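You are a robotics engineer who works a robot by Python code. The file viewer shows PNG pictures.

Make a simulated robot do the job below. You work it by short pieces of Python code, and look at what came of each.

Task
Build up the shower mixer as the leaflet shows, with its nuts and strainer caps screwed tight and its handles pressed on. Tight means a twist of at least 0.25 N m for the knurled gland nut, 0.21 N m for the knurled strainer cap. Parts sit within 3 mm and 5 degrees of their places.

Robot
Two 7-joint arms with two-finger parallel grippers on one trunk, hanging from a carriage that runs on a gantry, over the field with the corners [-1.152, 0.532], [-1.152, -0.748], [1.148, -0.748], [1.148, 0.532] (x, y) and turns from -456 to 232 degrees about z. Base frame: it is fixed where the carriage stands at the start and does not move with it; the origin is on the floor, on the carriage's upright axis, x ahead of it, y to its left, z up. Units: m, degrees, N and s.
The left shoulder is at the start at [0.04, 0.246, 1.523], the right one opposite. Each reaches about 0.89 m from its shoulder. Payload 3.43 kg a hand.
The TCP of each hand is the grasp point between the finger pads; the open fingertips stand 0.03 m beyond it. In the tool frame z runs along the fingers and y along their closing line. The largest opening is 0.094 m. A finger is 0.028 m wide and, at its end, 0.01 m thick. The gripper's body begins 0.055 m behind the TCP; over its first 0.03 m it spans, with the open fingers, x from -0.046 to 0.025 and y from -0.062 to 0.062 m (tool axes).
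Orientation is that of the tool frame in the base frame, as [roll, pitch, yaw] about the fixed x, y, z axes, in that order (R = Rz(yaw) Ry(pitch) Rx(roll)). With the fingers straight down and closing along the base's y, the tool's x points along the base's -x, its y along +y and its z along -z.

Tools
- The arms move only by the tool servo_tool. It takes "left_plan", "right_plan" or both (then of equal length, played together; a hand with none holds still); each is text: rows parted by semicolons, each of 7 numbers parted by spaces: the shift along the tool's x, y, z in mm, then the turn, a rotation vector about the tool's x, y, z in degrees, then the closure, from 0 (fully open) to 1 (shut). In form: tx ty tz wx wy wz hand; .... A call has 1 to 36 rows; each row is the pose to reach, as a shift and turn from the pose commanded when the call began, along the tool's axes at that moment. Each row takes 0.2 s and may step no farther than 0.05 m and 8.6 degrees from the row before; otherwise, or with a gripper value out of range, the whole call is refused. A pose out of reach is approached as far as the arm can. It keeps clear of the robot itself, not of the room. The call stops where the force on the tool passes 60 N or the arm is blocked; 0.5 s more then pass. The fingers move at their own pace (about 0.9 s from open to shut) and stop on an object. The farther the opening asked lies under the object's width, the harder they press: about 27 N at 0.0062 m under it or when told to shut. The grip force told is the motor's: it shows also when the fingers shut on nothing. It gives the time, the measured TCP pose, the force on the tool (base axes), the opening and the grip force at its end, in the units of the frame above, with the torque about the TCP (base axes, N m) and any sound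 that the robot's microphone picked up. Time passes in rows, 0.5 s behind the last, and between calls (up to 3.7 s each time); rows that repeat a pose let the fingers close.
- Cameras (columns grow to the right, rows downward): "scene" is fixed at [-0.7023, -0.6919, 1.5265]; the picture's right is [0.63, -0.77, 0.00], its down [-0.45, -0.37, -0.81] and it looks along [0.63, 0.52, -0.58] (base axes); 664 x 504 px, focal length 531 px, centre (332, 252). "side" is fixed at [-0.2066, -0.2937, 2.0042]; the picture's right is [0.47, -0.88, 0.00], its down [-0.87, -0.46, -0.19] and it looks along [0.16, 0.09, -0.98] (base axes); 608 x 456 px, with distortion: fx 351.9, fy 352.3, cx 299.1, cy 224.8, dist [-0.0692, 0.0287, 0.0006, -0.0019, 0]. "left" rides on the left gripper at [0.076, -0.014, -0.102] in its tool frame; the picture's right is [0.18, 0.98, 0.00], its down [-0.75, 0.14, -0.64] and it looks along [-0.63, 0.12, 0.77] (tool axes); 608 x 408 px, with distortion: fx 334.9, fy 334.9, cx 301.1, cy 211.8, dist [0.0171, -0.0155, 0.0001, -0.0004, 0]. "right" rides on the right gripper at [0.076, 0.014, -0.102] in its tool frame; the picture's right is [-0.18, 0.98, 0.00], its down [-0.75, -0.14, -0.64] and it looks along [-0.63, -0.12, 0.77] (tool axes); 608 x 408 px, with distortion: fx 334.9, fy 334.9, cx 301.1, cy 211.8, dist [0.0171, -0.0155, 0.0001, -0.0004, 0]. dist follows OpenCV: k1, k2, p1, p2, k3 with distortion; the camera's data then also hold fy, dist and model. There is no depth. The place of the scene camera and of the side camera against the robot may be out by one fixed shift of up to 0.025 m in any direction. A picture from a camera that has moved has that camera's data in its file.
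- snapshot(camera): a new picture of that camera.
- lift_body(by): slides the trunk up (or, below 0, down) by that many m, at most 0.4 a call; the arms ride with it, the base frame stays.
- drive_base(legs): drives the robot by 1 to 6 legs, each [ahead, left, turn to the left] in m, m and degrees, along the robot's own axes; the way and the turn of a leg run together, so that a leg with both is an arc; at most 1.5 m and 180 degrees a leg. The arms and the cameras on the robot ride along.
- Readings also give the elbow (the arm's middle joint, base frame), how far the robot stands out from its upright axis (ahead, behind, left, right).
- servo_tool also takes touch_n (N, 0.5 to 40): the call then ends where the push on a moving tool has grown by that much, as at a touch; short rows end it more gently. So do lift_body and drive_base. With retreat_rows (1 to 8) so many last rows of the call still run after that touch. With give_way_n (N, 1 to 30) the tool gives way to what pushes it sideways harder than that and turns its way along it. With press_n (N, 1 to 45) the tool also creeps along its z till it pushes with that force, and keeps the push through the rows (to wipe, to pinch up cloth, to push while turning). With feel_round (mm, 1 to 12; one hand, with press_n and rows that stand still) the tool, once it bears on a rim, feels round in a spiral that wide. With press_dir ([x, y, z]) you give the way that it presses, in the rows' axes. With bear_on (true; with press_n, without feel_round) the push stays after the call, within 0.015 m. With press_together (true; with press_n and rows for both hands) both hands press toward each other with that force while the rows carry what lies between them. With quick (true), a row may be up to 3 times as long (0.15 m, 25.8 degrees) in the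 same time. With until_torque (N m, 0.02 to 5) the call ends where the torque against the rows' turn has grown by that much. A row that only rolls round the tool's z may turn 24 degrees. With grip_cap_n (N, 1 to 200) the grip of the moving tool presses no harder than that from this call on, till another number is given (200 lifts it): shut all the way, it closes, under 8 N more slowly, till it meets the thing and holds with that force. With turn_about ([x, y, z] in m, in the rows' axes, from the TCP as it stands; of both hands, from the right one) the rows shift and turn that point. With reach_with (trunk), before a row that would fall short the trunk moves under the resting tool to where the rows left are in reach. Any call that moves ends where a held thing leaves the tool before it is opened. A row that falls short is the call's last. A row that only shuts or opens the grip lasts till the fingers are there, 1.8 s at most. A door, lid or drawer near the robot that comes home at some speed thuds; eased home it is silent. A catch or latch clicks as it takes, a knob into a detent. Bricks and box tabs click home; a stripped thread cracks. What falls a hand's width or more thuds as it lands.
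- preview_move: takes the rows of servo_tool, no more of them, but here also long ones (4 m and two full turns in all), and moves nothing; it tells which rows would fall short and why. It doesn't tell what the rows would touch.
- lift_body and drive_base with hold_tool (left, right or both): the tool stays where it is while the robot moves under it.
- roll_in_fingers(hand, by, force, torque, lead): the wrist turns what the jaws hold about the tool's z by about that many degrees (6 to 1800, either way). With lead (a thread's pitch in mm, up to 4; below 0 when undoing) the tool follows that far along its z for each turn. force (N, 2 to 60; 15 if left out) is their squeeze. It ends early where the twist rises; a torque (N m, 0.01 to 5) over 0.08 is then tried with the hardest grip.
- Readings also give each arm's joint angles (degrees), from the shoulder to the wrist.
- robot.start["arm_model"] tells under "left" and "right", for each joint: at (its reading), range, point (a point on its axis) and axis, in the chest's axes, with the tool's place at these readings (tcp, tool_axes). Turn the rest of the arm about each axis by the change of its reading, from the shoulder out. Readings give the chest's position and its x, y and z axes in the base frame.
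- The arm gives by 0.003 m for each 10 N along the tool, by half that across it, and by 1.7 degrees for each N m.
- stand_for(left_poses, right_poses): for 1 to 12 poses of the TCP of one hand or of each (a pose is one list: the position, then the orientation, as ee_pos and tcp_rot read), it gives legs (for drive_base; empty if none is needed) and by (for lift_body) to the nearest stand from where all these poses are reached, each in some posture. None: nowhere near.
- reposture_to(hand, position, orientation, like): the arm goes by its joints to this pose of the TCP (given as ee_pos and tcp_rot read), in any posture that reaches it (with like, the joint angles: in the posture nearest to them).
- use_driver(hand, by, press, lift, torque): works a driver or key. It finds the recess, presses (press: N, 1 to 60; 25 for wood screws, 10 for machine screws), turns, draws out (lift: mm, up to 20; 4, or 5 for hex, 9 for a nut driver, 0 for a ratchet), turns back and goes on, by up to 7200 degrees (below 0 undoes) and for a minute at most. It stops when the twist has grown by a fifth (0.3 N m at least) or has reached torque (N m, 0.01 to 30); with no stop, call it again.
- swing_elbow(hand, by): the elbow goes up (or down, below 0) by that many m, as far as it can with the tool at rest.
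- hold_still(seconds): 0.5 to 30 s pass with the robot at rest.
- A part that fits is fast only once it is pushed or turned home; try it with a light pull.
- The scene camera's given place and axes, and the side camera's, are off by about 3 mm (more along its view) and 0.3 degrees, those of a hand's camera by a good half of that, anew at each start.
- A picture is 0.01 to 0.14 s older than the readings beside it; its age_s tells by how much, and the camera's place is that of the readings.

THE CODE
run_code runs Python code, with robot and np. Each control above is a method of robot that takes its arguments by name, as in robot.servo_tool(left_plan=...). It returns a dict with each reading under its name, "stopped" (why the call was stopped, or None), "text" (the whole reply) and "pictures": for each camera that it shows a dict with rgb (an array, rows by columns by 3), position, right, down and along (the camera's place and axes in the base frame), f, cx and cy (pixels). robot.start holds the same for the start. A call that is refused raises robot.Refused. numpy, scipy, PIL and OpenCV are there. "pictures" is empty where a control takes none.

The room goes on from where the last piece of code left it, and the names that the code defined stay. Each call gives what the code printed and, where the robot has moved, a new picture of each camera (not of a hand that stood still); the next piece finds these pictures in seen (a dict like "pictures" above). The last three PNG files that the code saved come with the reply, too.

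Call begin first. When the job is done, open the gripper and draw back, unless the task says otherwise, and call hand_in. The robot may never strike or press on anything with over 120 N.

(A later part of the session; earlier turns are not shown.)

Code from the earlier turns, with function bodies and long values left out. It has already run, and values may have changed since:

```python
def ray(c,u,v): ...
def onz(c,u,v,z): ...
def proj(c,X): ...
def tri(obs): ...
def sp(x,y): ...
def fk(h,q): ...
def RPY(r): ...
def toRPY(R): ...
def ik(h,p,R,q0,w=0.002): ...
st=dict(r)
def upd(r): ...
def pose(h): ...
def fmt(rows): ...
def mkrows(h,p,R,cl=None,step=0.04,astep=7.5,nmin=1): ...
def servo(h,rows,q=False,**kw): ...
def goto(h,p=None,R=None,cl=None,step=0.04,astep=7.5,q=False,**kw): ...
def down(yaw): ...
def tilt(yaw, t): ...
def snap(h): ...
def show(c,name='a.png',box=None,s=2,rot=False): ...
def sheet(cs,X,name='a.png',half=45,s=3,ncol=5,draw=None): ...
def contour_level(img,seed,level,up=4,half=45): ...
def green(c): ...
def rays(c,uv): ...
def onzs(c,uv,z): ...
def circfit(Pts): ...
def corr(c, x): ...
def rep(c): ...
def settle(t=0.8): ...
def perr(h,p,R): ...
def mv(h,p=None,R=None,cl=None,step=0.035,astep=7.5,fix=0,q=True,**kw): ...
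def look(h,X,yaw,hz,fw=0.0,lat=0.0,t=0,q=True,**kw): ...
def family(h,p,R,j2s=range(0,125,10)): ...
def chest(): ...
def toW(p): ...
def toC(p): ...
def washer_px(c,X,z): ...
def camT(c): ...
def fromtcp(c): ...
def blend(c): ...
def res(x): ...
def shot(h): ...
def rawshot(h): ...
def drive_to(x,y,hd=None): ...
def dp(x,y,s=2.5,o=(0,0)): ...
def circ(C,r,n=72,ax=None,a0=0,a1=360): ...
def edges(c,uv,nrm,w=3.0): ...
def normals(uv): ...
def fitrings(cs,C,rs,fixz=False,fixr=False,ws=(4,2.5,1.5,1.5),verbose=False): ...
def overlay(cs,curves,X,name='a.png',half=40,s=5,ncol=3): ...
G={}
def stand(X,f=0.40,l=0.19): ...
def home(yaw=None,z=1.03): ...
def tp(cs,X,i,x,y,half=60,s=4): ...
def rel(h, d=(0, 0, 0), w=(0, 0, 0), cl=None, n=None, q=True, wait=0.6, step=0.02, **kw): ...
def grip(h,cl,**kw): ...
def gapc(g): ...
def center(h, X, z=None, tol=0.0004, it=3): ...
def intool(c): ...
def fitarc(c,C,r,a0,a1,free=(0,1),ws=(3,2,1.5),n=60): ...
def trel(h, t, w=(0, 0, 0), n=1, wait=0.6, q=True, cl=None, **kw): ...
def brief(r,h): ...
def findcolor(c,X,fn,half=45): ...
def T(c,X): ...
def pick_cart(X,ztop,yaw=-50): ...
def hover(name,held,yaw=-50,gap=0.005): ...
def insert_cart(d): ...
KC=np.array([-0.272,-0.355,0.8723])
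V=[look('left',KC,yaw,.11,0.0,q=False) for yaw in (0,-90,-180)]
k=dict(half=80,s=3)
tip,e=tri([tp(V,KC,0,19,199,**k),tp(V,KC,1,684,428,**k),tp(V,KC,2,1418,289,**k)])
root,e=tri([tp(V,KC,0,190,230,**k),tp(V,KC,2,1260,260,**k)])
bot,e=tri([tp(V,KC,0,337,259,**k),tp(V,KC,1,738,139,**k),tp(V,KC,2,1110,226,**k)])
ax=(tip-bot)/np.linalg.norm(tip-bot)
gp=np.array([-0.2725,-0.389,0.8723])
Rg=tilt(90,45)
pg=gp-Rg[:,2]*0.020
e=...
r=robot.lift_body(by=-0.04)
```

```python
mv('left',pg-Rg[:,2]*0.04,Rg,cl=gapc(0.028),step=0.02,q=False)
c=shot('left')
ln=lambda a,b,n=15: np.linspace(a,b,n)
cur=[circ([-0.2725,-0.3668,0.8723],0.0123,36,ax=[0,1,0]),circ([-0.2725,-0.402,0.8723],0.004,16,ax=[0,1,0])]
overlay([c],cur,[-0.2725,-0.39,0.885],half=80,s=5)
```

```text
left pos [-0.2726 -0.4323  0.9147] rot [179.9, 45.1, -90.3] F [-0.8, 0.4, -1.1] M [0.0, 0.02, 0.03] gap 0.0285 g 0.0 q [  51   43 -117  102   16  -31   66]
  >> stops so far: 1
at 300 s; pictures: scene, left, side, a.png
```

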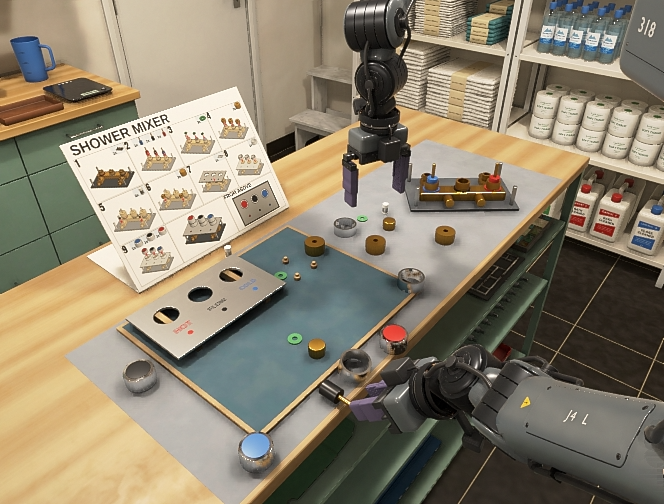

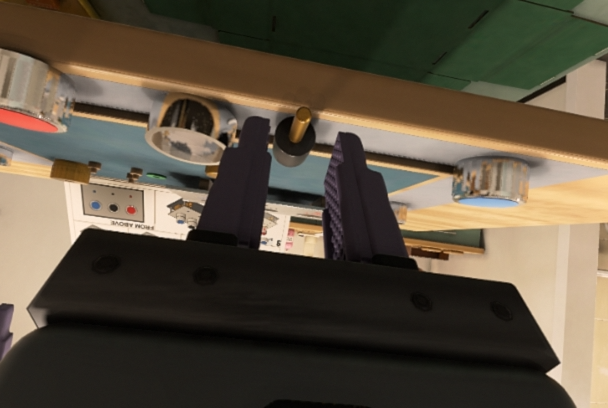

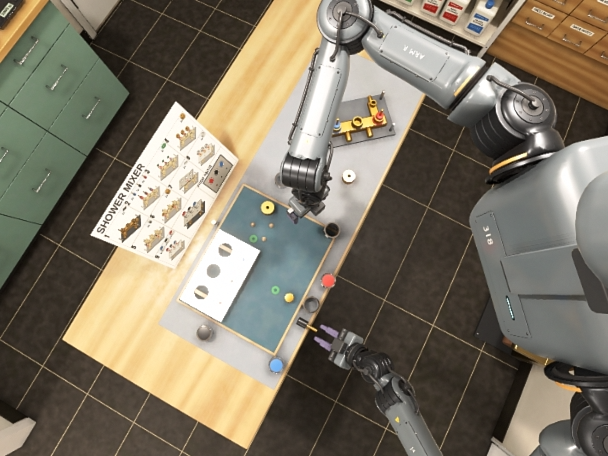

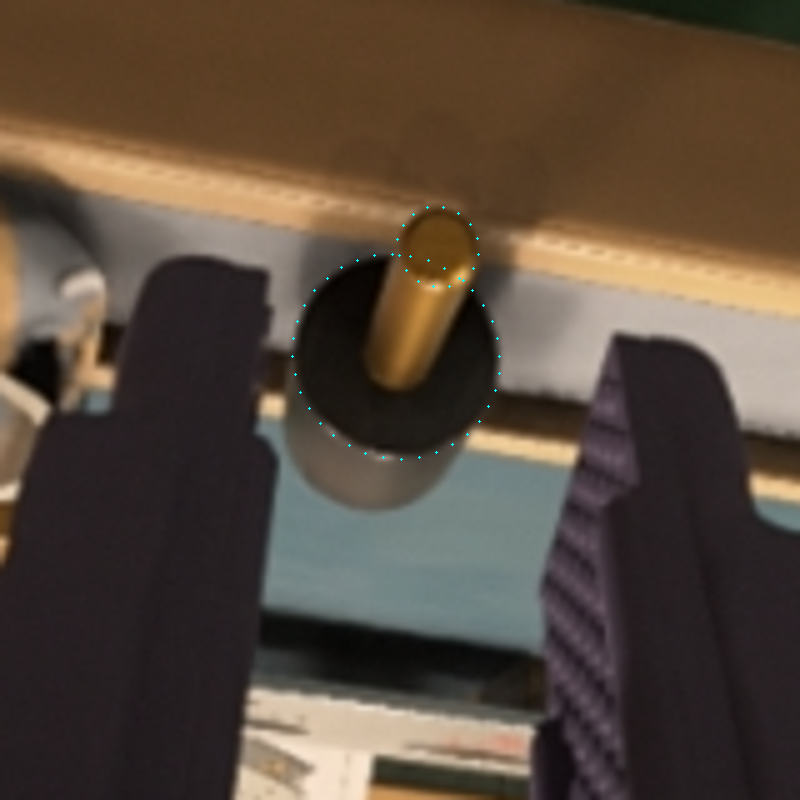

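```python
d=T(c,pg)*1000;print(d)
r=trel('left',d,n=10,touch_n=3,q=False)
grip('left',1.0)
cg=shot('left');botT=T(cg,[-0.2725,-0.3347,0.8723]);axT=cg['tR'].T@np.array([0,-1.,0]);print(botT,axT)
rel('left',[0,-0.005,0.10],q=False)
c=shot('left');t=intool(c)
cur=[circ(botT+axT*0.032,0.0123,36,ax=axT),circ(botT+axT*0.067,0.004,16,ax=axT),circ(botT,0.0123,36,ax=axT)]
overlay([intool(cg),t],cur,[0,0,0.02],half=70,s=5)
```

```text
[ 0.1704 -0.1882 40.9084]
left pos [-0.273  -0.4034  0.8853] rot [179.9, 45.1, -90.3] F [-0.4, 0.2, 1.7] M [0.01, 0.01, -0.01] gap 0.0285 g 0.0 q [  50   37 -116   93   15  -28   69]
  >> stops so far: 1
gap 0.0063 force 27.3 [-0.07, -0.15, -0.07]
[-0.0389  0.0004  0.058 ] [ 0.7072 -0.0003 -0.707 ]
left pos [-0.2724 -0.4096  0.988 ] rot [179.8, 45.0, -90.2] F [-0.2, 0.2, -0.3] M [-0.02, -0.01, -0.02] gap 0.0062 g 26.8 q [  58   46 -114  112    5  -37   72]
  >> stops so far: 1
at 307 s; pictures: scene, left, side, a.png
```

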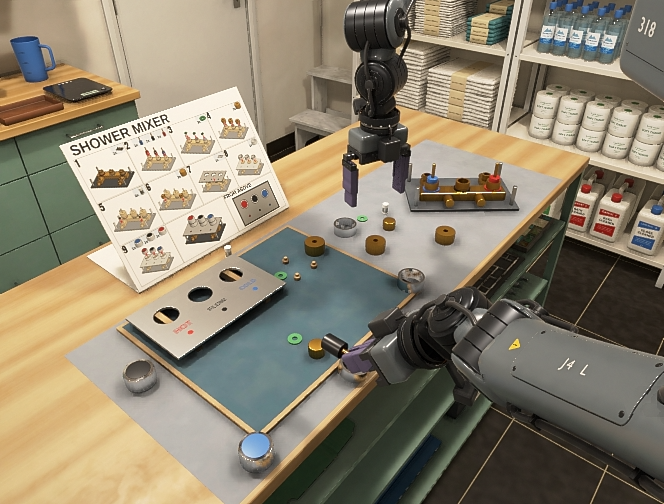

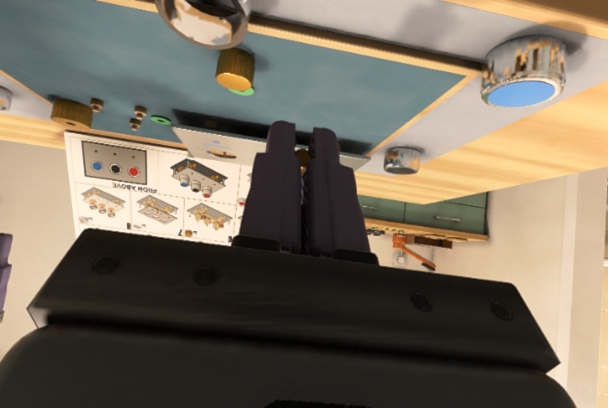

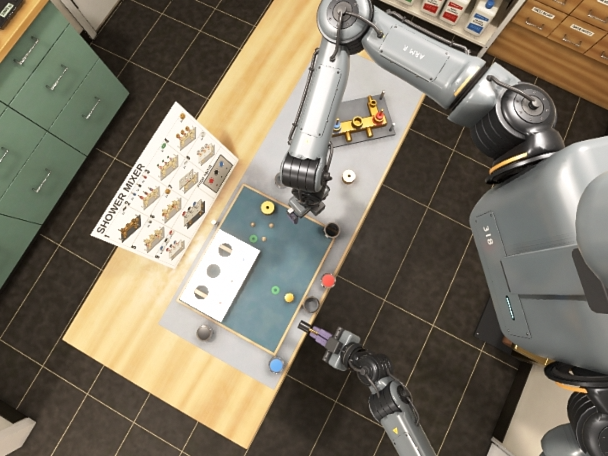

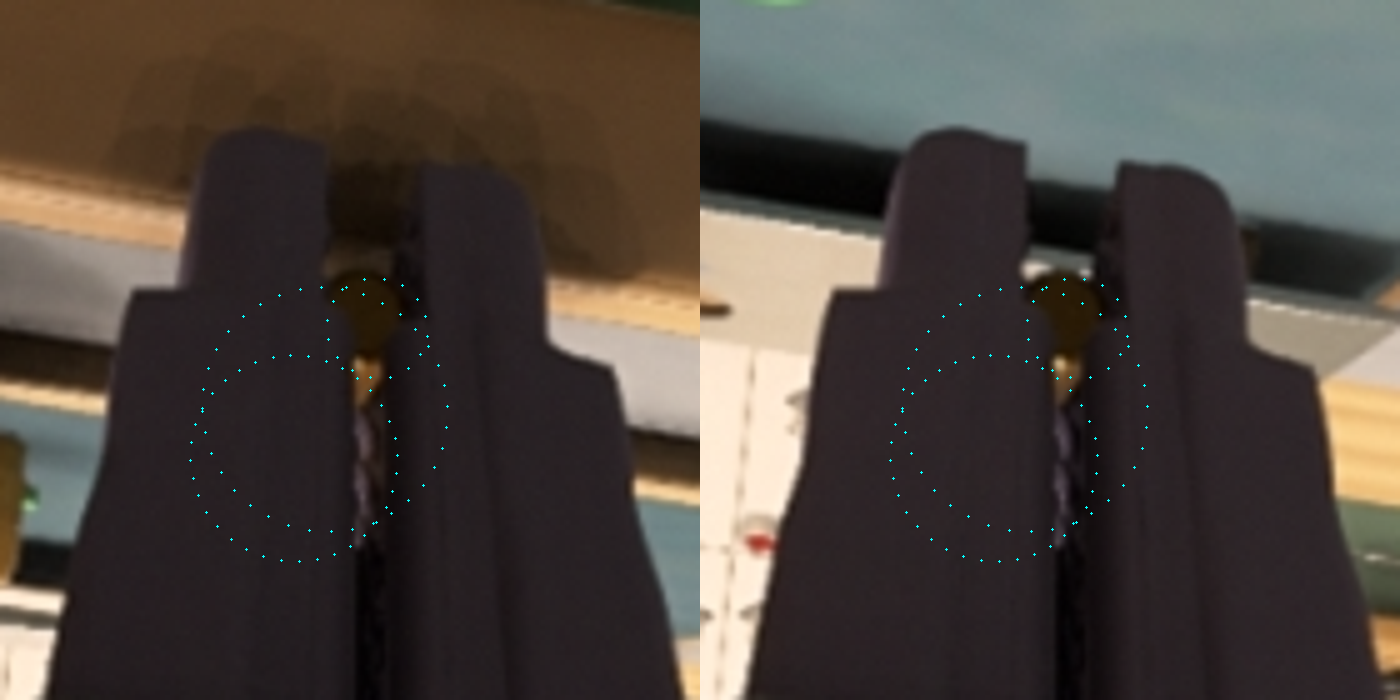

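```python
mv('left',[-0.29,-0.33,1.02],tilt(90,20),astep=5,q=False)
mv('left',[-0.30,-0.29,1.02],tilt(45,0),astep=5,q=False)
mv('left',None,down(-20),q=False)
mv('left',None,down(-90),q=False)
mv('left',None,tilt(-90,-22),astep=5,q=False)
Rs=tilt(-90,-45);print(Rs@axT)
SP=np.array([-0.31,-0.235,0.8675])
ps=SP-Rs@botT;print(ps)
mv('left',ps+[0,0,0.04],Rs,astep=5,q=False)
```

```text
left pos [-0.2908 -0.3302  1.018 ] rot [-179.8, 20.3, -89.9] F [-0.6, -0.4, -0.5] M [-0.01, 0.0, 0.0] gap 0.0062 g 27.3 q [ 71  27 -99  95 -53 -26 109]
  >> stops so far: 1
left pos [-0.2976 -0.29    1.0216] rot [-180.0, 0.0, -135.1] F [-0.1, -0.2, -0.1] M [0.0, 0.01, 0.01] gap 0.0062 g 26.5 q [  81    5 -110   65  -68    0   67]
  >> stops so far: 1
left pos [-0.2984 -0.2896  1.0198] rot [-179.8, -0.2, 160.4] F [0.1, 0.9, -0.4] M [-0.02, 0.01, 0.0] gap 0.0062 g 27.0 q [  89    1 -125   69  -57   11   12]
  >> stops so far: 1
left pos [-0.2988 -0.2882  1.0207] rot [179.9, 0.2, 89.6] F [0.0, -0.5, 0.2] M [0.02, 0.02, 0.02] gap 0.0062 g 27.5 q [  92    0 -128   70  -54   14  -56]
  >> stops so far: 1
left pos [-0.2995 -0.2888  1.0202] rot [-179.9, -22.1, 90.1] F [-0.8, -0.4, -0.3] M [-0.02, -0.02, -0.01] gap 0.0062 g 27.4 q [  90   16 -125   90  -37  -13  -58]
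  >> stops so far: 1
[-0.0003  0.0001  1.    ]
[-0.3104 -0.2485  0.9361]
left pos [-0.312  -0.2495  0.9769] rot [179.7, -45.1, 90.2] F [-0.5, -0.4, -0.6] M [-0.02, -0.06, 0.0] gap 0.0062 g 27.1 q [  76   21 -126   84   -3  -24  -78]
  >> stops so far: 1
at 323 s; pictures: scene, left, side
```

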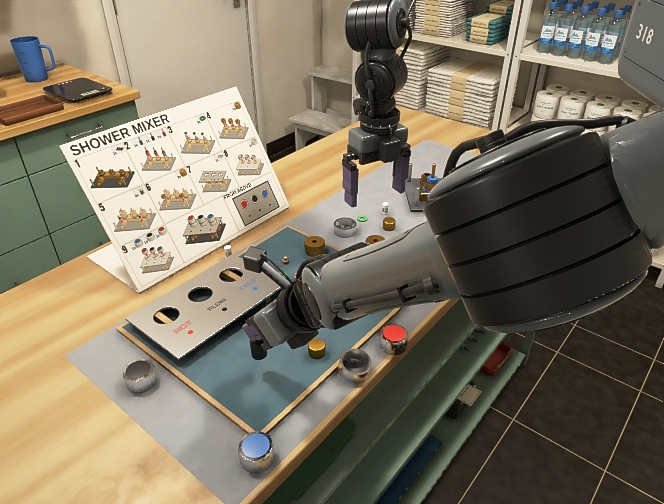

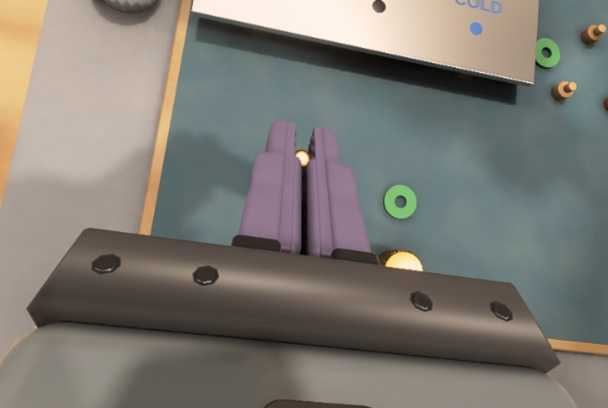

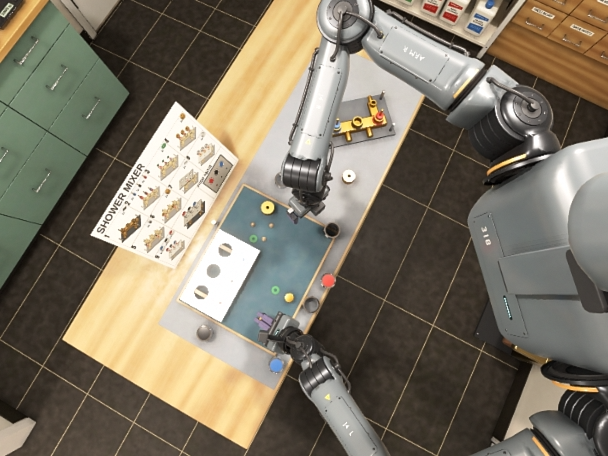

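```python
rel('left',[0,0,-0.032])
r=rel('left',[0,0,-0.014],n=10,touch_n=2)
print(st['left_ee_pos'],st['left_mean force'])
c=shot('left');botW=c['tp']+c['tR']@botT;print(botW)
if r.get('stopped'):
    for g in (0.009,0.014,0.035): servo('left',[[0]*6+[gapc(g)]]*2,True)
    settle()
    trel('left',[0,0,-50],n=4)
    c=shot('left');show(c,'a.png',box=(150,50,450,260),s=3)
```

```text
left pos [-0.3089 -0.2486  0.9393] rot [179.6, -45.2, 90.3] F [-0.2, 0.3, 0.9] M [-0.03, -0.03, -0.02] gap 0.0062 g 26.7 q [  69   19 -123   77   -1  -22  -84]
  >> stops so far: 1 | stopped in row 6 (left hand): the force on the tool changed by as much as was asked; the commanded pose now lies on the row's line, as far along as the tool got
[-0.309, -0.2486, 0.9393] [0.29, -0.42, 0.26]
[-0.3081 -0.2352  0.8713]
at 332 s; pictures: scene, left, side, a.png
```

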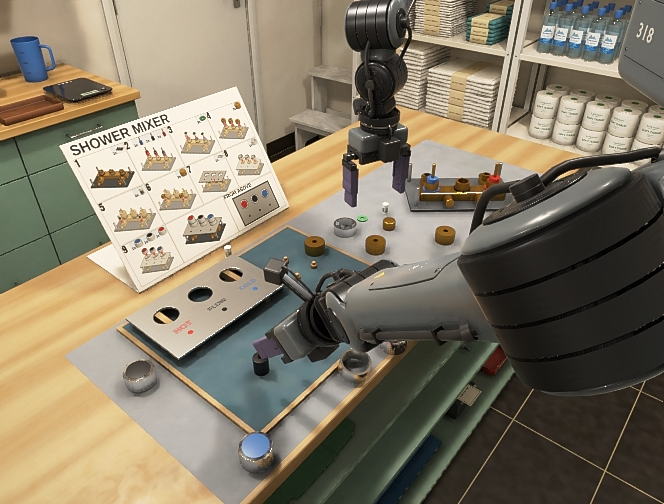

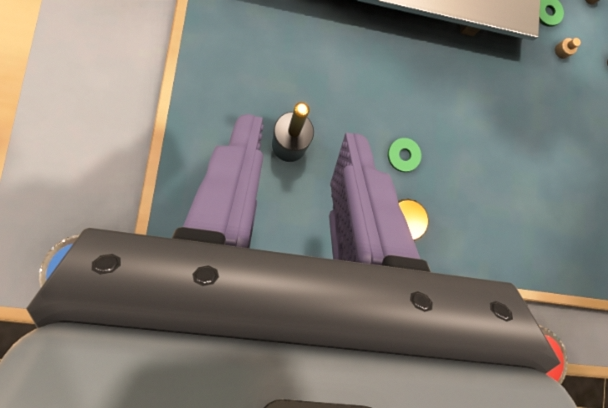

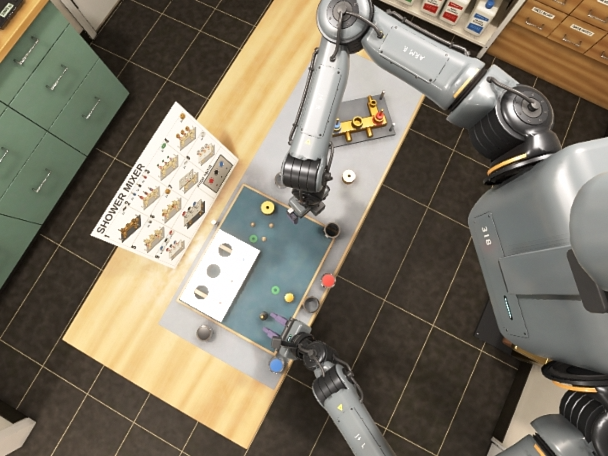

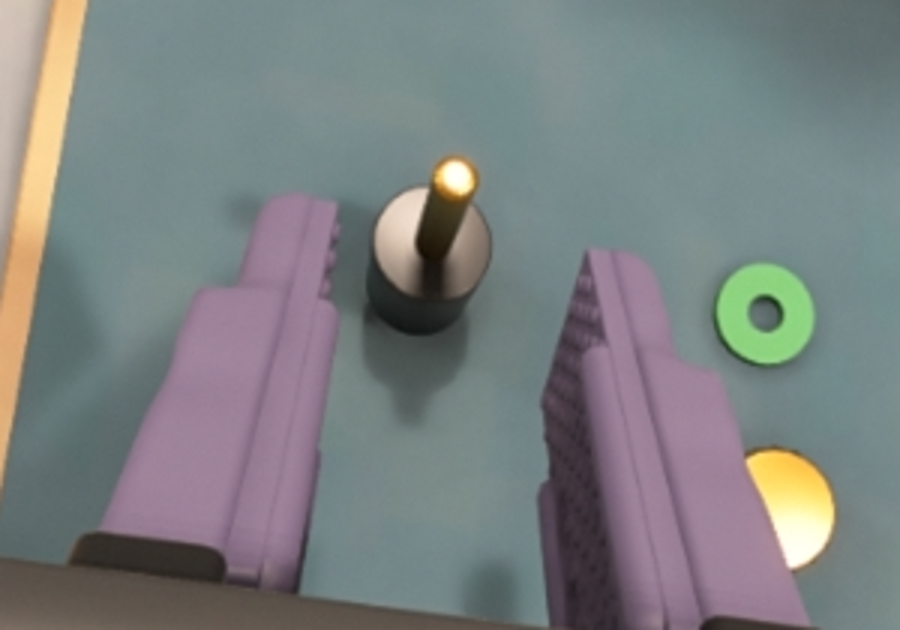

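```python
mv('left',[-0.31,-0.36,1.02],tilt(-90,-25),astep=5,q=False)
mv('left',[-0.32,-0.40,1.02],down(-50),astep=5,q=False)
r=robot.lift_body(by=0.03);upd(r);settle()
KC=np.array([-0.308,-0.235,0.8995])
drive_to(-0.118,-0.635,90)
home(-50,1.03)
V=[look('left',KC,yaw,.10,0.0,q=False) for yaw in (30,-50)]
x,e=fitrings(V,KC,[0.0123],ws=(5,4,2.5,1.5),fixz=True);print(x,e);KCx=x
overlay(V,[circ(x[:3],x[3],36),circ(x[:3]-[0,0,.031],x[3],36)],KC,half=60,s=4)
```

```text
left pos [-0.3105 -0.3605  1.0201] rot [-179.7, -24.9, 89.9] F [0.3, -0.1, -0.1] M [0.0, 0.01, 0.02] gap 0.0347 g 0.0 q [  85   31 -121  104  -36  -24  -66]
  >> stops so far: 1
left pos [-0.3194 -0.3998  1.0203] rot [-180.0, 0.3, 130.0] F [0.5, 0.2, -0.1] M [-0.01, 0.02, -0.02] gap 0.0347 g 0.0 q [  83   24 -111   93  -66   -7  -21]
  >> stops so far: 1
at [-0.1165, -0.633, 90.9]
left pos [-0.3109 -0.2353  0.9983] rot [-180.0, 0.1, -150.1] F [0.4, -0.3, 0.0] M [-0.01, 0.02, -0.03] gap 0.0347 g 0.2 q [  68   39 -100  101  -69  -22   89]
  >> stops so far: 1
left pos [-0.3062 -0.2351  1.0005] rot [-179.9, -0.1, 130.3] F [0.3, 0.3, 0.5] M [0.01, 0.01, 0.0] gap 0.0347 g 0.1 q [  77   36 -113  102  -62  -17   14]
  >> stops so far: 1
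[-0.3092 -0.2354  0.8995  0.0121] 0.16036738008076434
at 354 s; pictures: scene, right, left, side, a.png
```

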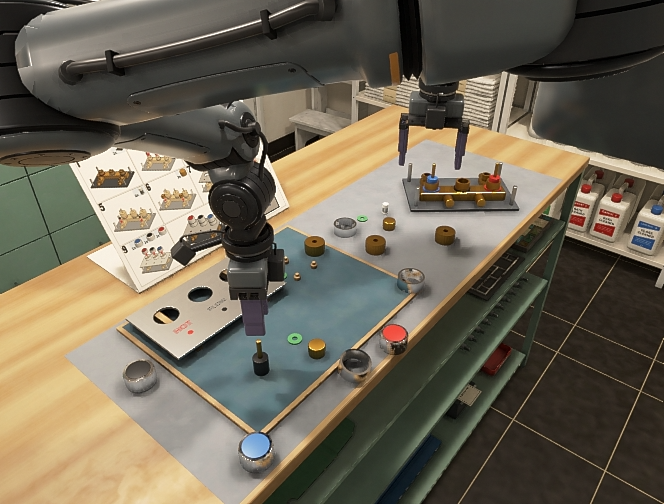

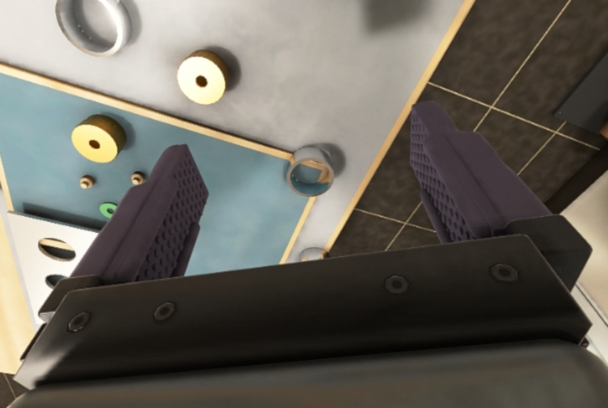

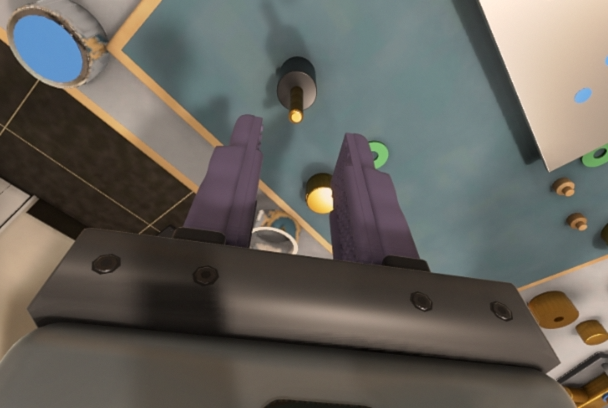

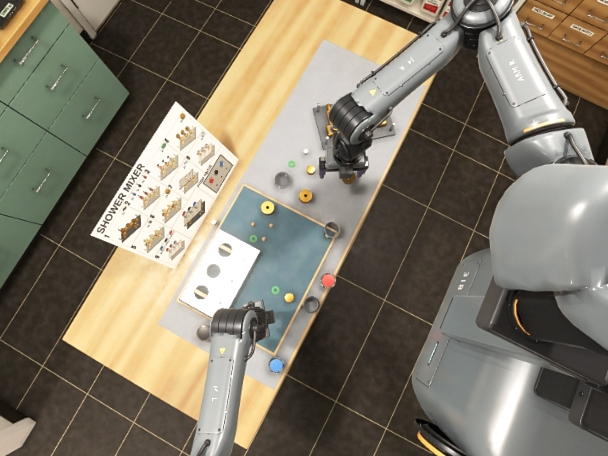

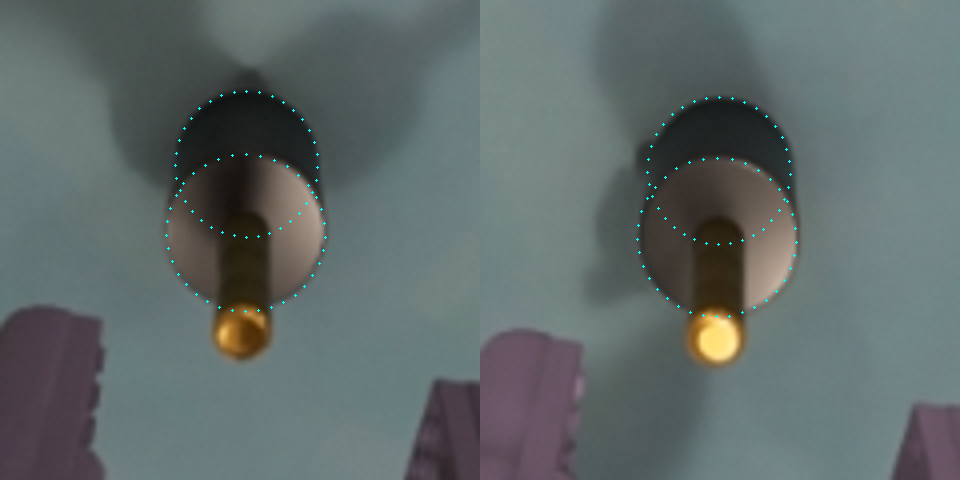

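```python
def hover(name,held,yaw=-50,gap=0.005):
    X=G[name]
    mv('left',[X[0],X[1],1.05],down(yaw))
    mv('left',[X[0],X[1],X[2]+held[2]+gap],down(yaw))
    c2=shot('left');t2=intool(c2);Xt2=T(c2,X)
    x2,e=fitarc(t2,Xt2,0.017,-90,90);h2,e2=fitarc(t2,held,0.0123,-75,75);print(Xt2,x2,e,h2,e2)
    overlay([t2],[circ(x2[:3],x2[3],36),circ(h2[:3],.0123,36)],[0,0,.07],'b.png',half=50,s=6)
    return (x2[:3]-h2[:3])*1000
held=pick_cart(KCx,0.899)
home(-50,1.05)
stand(G['black'],l=0.18)
d=hover('black',held);print(d)
```

```text
top in tool [-0.     -0.0006  0.0852  0.0122] 0.12013112924339082
[-0.     -0.0019  0.0337  0.0122] 0.12433168762472382 [-0.3077 -0.2336  0.9337]
gap 0.0070 force 27.3 [0.25, 0.0, 0.04]
held [-0.0005 -0.0006  0.0647  0.0123] 0.0020122310756723223 0.06440000000000001
at [0.5746, -0.6057, 90.9]
[ 0.0001 -0.0007  0.0684] [-0.0003 -0.0011  0.0684  0.017 ] 0.1052902413512519 [-0.0004 -0.0005  0.0647  0.0123] 0.12024584703662933
[ 0.1544 -0.5743  3.6692]
at 373 s; pictures: scene, right, left, side, b.png
```

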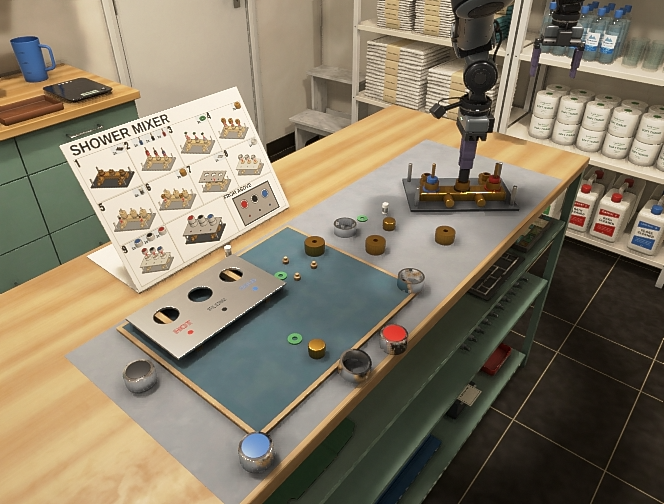

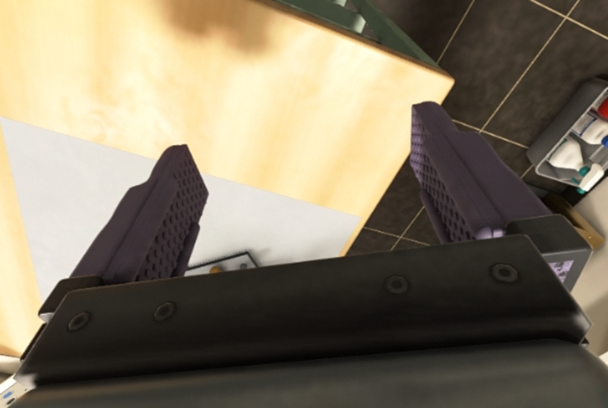

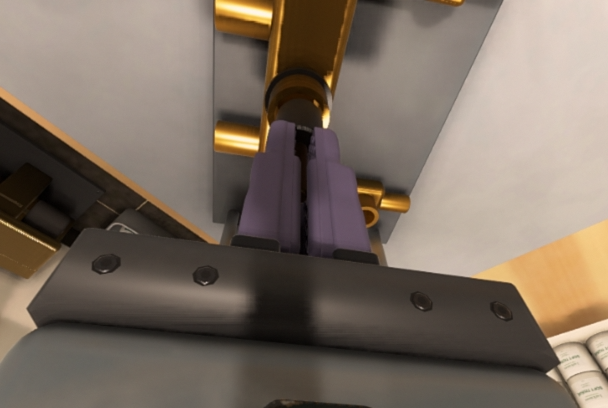

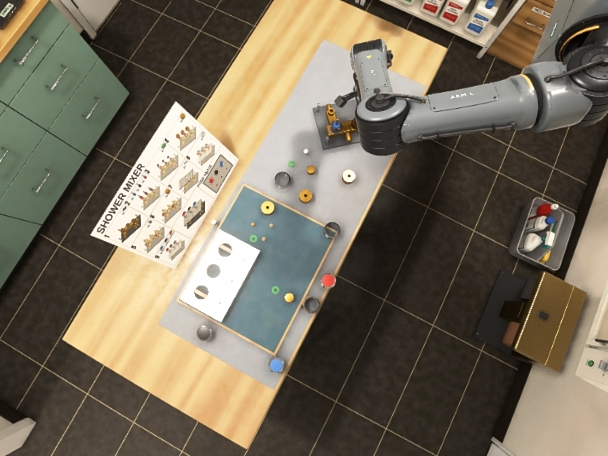

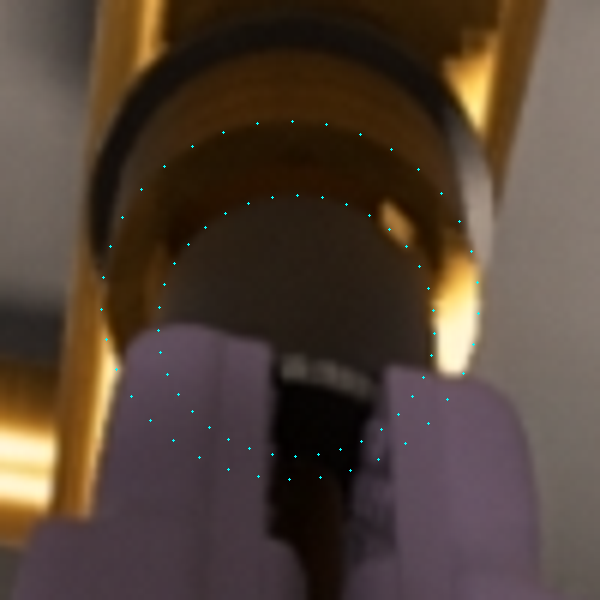

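```python
insert_cart(d)
assert st['left_finger_gap']>0.03
grip('left',0.0)
SV=[look('left',G['black']+[0,0,0.03],yaw,.095,0.0) for yaw in (40,-50,-140)]
for n in ('red','black','blue'):
    cs=SV if n!='blue' else [SV[0],SV[2]]
    x,e=fitrings(cs,[*G[n][:2],0.9255],[0.0123]);x2,e2=fitrings(cs,[*G[n][:2],0.961],[0.004],ws=(3,2,1.5));print(n,x,e,x2,e2)
    G[n+'_top']=x[:3];G[n+'_tip']=x2[:3]
overlay(SV*3,[circ(G[n+'_top'],.0123,24) for n in('red','black','blue')]+[circ(G[n+'_tip'],.004,12) for n in('red','black','blue')],np.array([G[n]+[0,0,.03] for n in('red','black','blue') for i in range(3)]),half=50,s=4)
```

```text
left pos [ 0.3942 -0.2111  0.9578] rot [179.8, 0.0, 129.7] F [0.4, -0.1, 0.8] M [-0.01, 0.0, -0.02] gap 0.0070 g 27.2 q [  70   34 -112   96  -58  -19    9]
  >> stops so far: 1 | stopped in row 15 (left hand): the force on the tool changed by as much as was asked; the commanded pose now lies on the row's line, as far along as the tool got
[0.28, 0.17, 0.35] bottom z 0.8942
left pos [ 0.3943 -0.2104  0.9589] rot [179.8, 0.1, 129.7] F [0.8, -0.5, 0.9] M [0.01, -0.02, 0.01] gap 0.0070 g 27.1 q [  70   34 -112   96  -58  -19    9]
  >> stops so far: 1 | stopped in row 6 (left hand): the force on the tool changed by as much as was asked; the commanded pose now lies on the row's line, as far along as the tool got
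bottom z 0.8942
gap 0.0399 force 0.1 [-0.13, 0.11, 0.54]
gap 0.0943 force 0.1 [0.12, -0.14, -0.07]
red [ 0.4439 -0.2678  0.9238  0.0124] 0.1521193399148574 [ 0.4435 -0.2673  0.9603  0.0034] 0.24036687368033505
black [ 0.3947 -0.2113  0.9242  0.0122] 0.21496874275013397 [ 0.395  -0.2116  0.9583  0.0037] 0.25620122254569355
blue [ 0.3458 -0.1543  0.9236  0.0124] 0.13632978842521368 [ 0.3455 -0.1541  0.9589  0.003 ] 0.29377565889164453
at 397 s; pictures: scene, left, side, a.png
```

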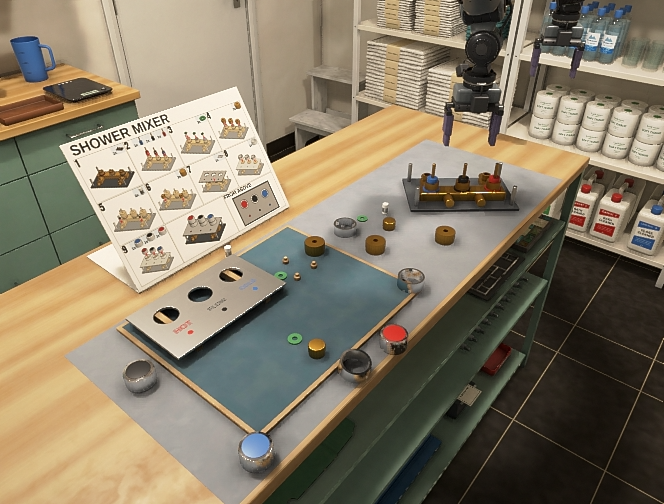

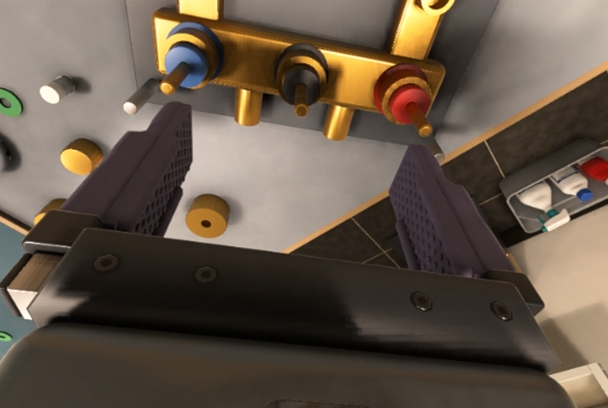

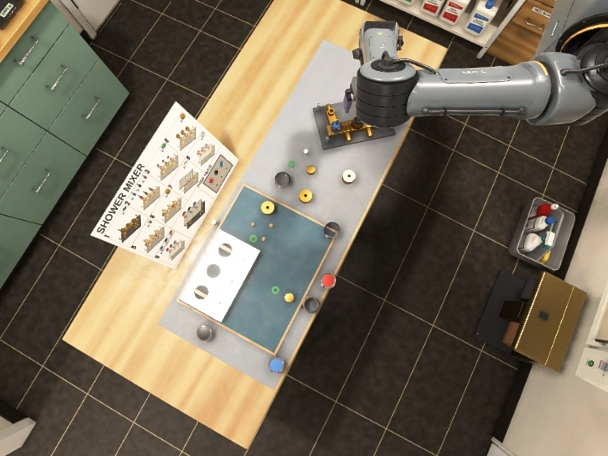

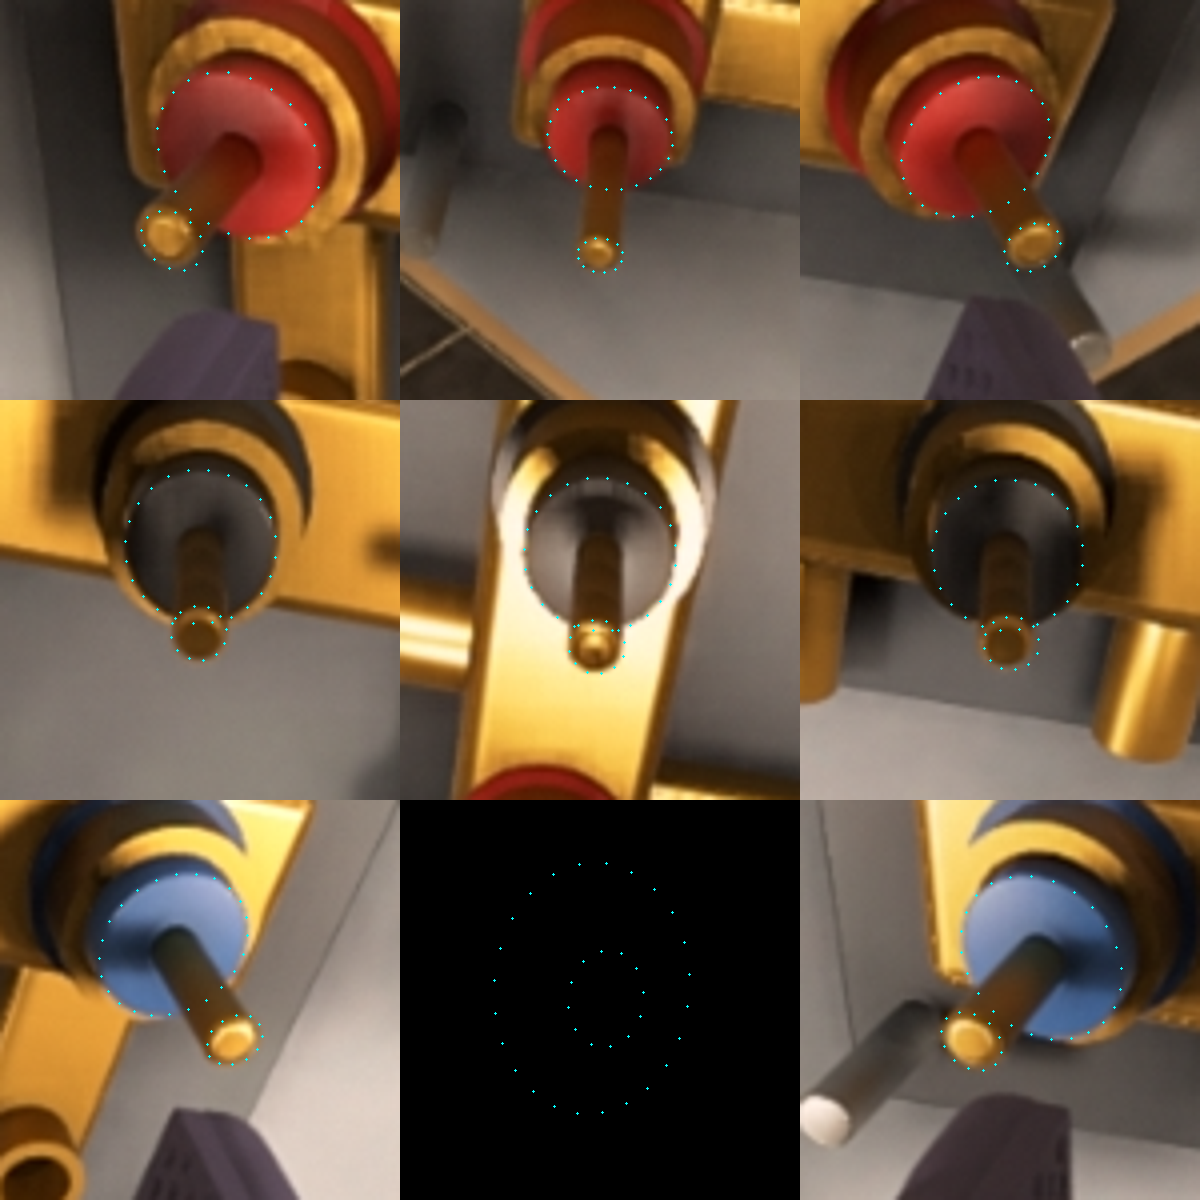

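```python
home(-50,1.04)
W3=np.array([0.173,-0.073,0.863])
stand([0.18,-0.13],l=0.19)
V=[look('left',[0.18,-0.11,0.863],yaw,.14,0.0) for yaw in (30,-50,-140)]
for i in range(3): show(V[i],'abc'[i]+'.png',box=(0,0,608,260),s=2.5)
o=[(c,*washer_px(c,W3,0.863)[0]) for c in V];print(tri(o))
```

```text
at [0.3755, -0.532, 90.8]
(array([ 0.1743, -0.0748,  0.8602]), [0.00029540709253854456, 0.0003199117781983896, 7.42528588288754e-05])
at 414 s; pictures: scene, right, left, side, a.png, b.png, c.png
```

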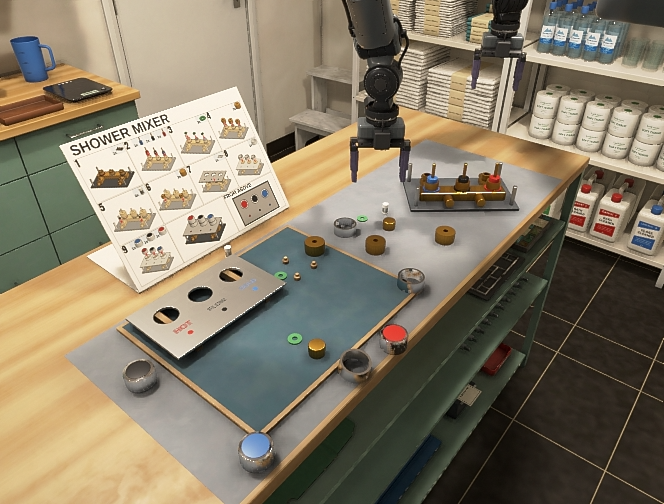

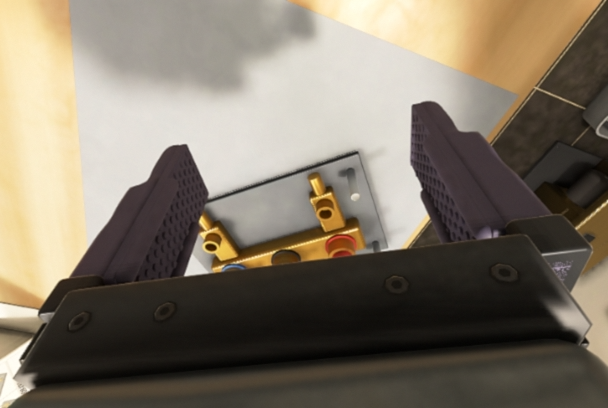

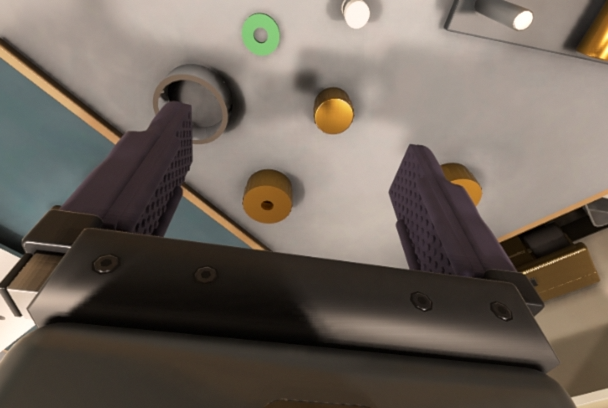

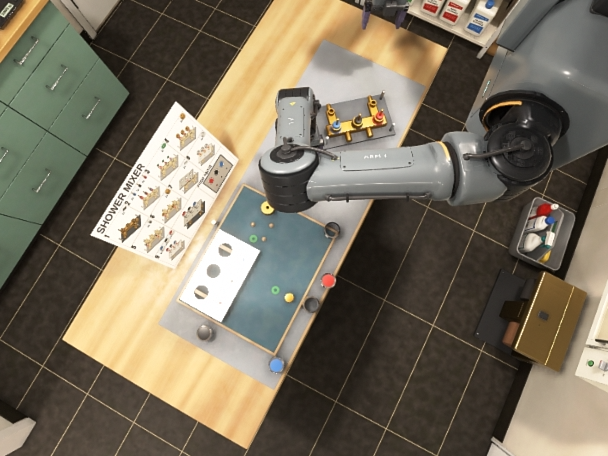

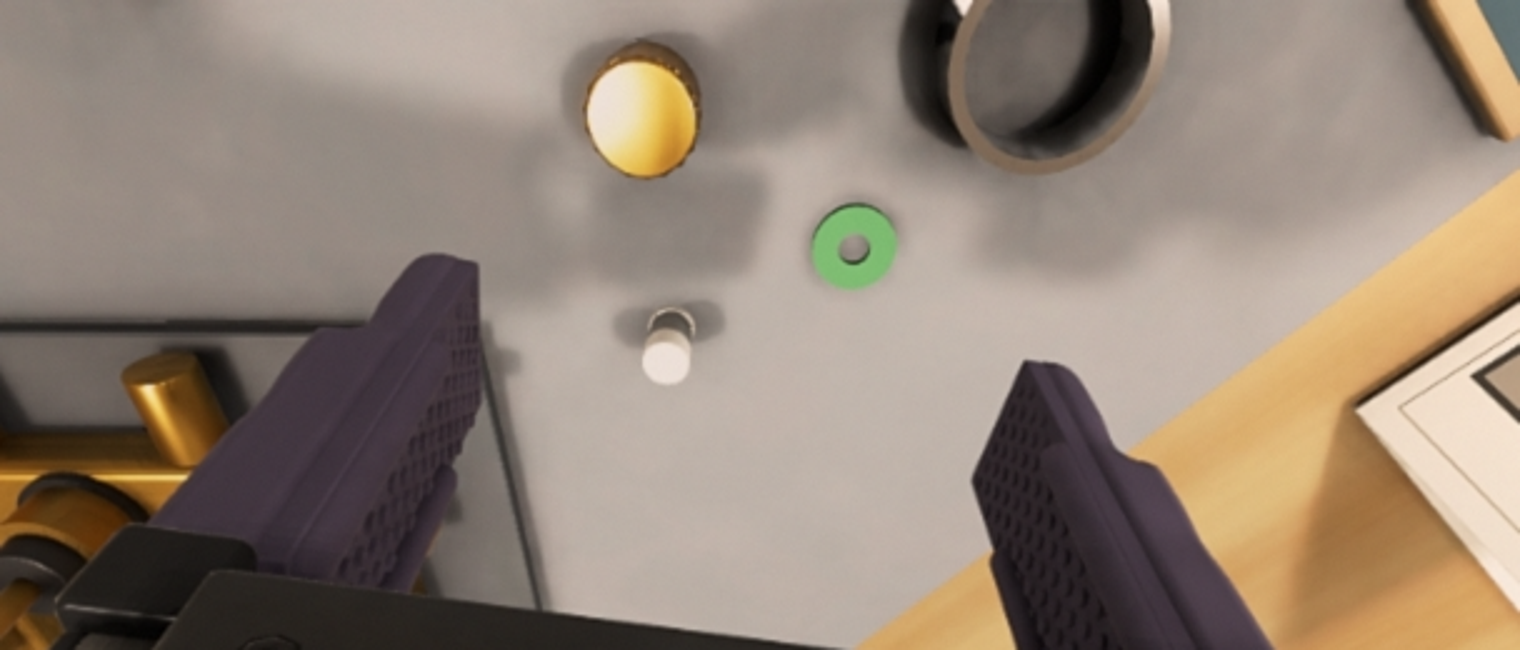

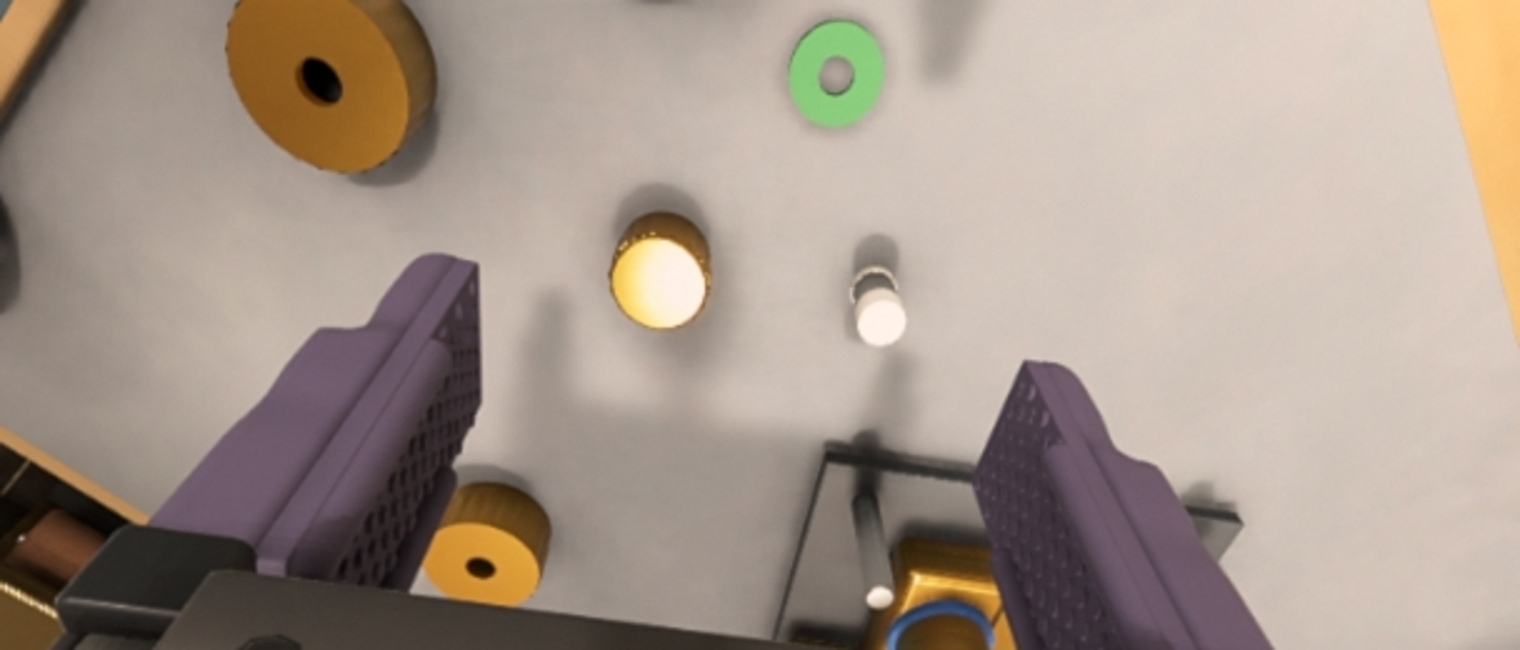

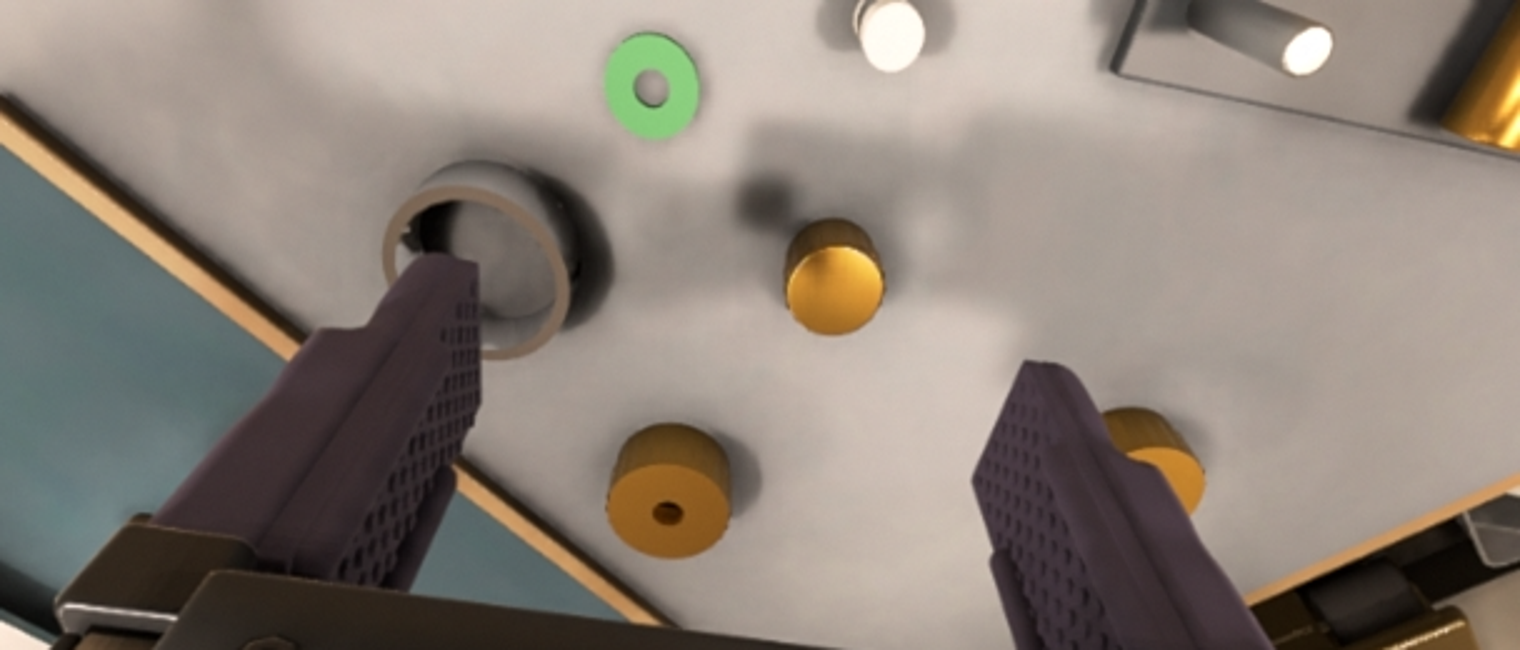

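```python
def washer_tool(c,Xt):
    t=intool(c);px,ce,rad=washer_px(t,Xt,Xt[2]);return np.r_[ce,Xt[2]],rad
def pick_washer(X,zs,yaw,op=0.034):
    # zs: surface height
    mv('left',[X[0],X[1],zs+0.13],down(yaw),cl=gapc(op))
    mv('left',[X[0],X[1],zs+0.06],down(yaw))
    c=shot('left');x,rad=washer_tool(c,T(c,[X[0],X[1],zs+.0025]));print(x,rad)
    trel('left',[x[0]*1000,x[1]*1000+0.5,(x[2]+.0025-0.030-0.005)*1000],n=3)
    c=shot('left');x,rad=washer_tool(c,T(c,[X[0],X[1],zs+.0025]));print(x,rad)
    trel('left',[x[0]*1000,x[1]*1000+0.5,0])
    r=trel('left',[0,0,9],n=9,touch_n=2);print('surface',st['left_ee_pos'][2]-0.03,st['left_mean force'])
    assert r.get('stopped')
    c1=shot('left');print(washer_tool(c1,np.array([0,0,0.0275])))
    grip('left',1.0,grip_cap_n=12)
    c2=shot('left')
    rel('left',[0,0,0.02],n=4);rel('left',[0,0,0.05])
    c3=shot('left');print(st['left_finger_gap'])
    overlay([intool(k) for k in(c1,c2,c3)],[],[0,0,.03],half=55,s=4)
    return c3
c3=pick_washer([0.1743,-0.0748],0.860,-20)
```

```text
[ 0.002  -0.0021  0.0578] 0.012233675985046967
[-0.0012 -0.0007  0.0328] 0.012226143966209945
left pos [ 0.1747 -0.0747  0.8894] rot [-179.8, -0.2, 160.0] F [-0.3, -0.8, 0.1] M [0.01, 0.0, -0.03] gap 0.0342 g 0.0 q [  60   27 -105   70  -54  -16   21]
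  >> stops so far: 1 | stopped in row 6 (left hand): the force on the tool changed by as much as was asked; the commanded pose now lies on the row's line, as far along as the tool got
surface 0.8608 [-0.02, -0.01, 0.15]
(array([ 0.002 , -0.0011,  0.0275]), np.float64(0.012165804958890926))
gap 0.0232 force 10.9 [-0.11, 0.14, -0.05]
0.0232
at 431 s; pictures: scene, left, side, a.png
```

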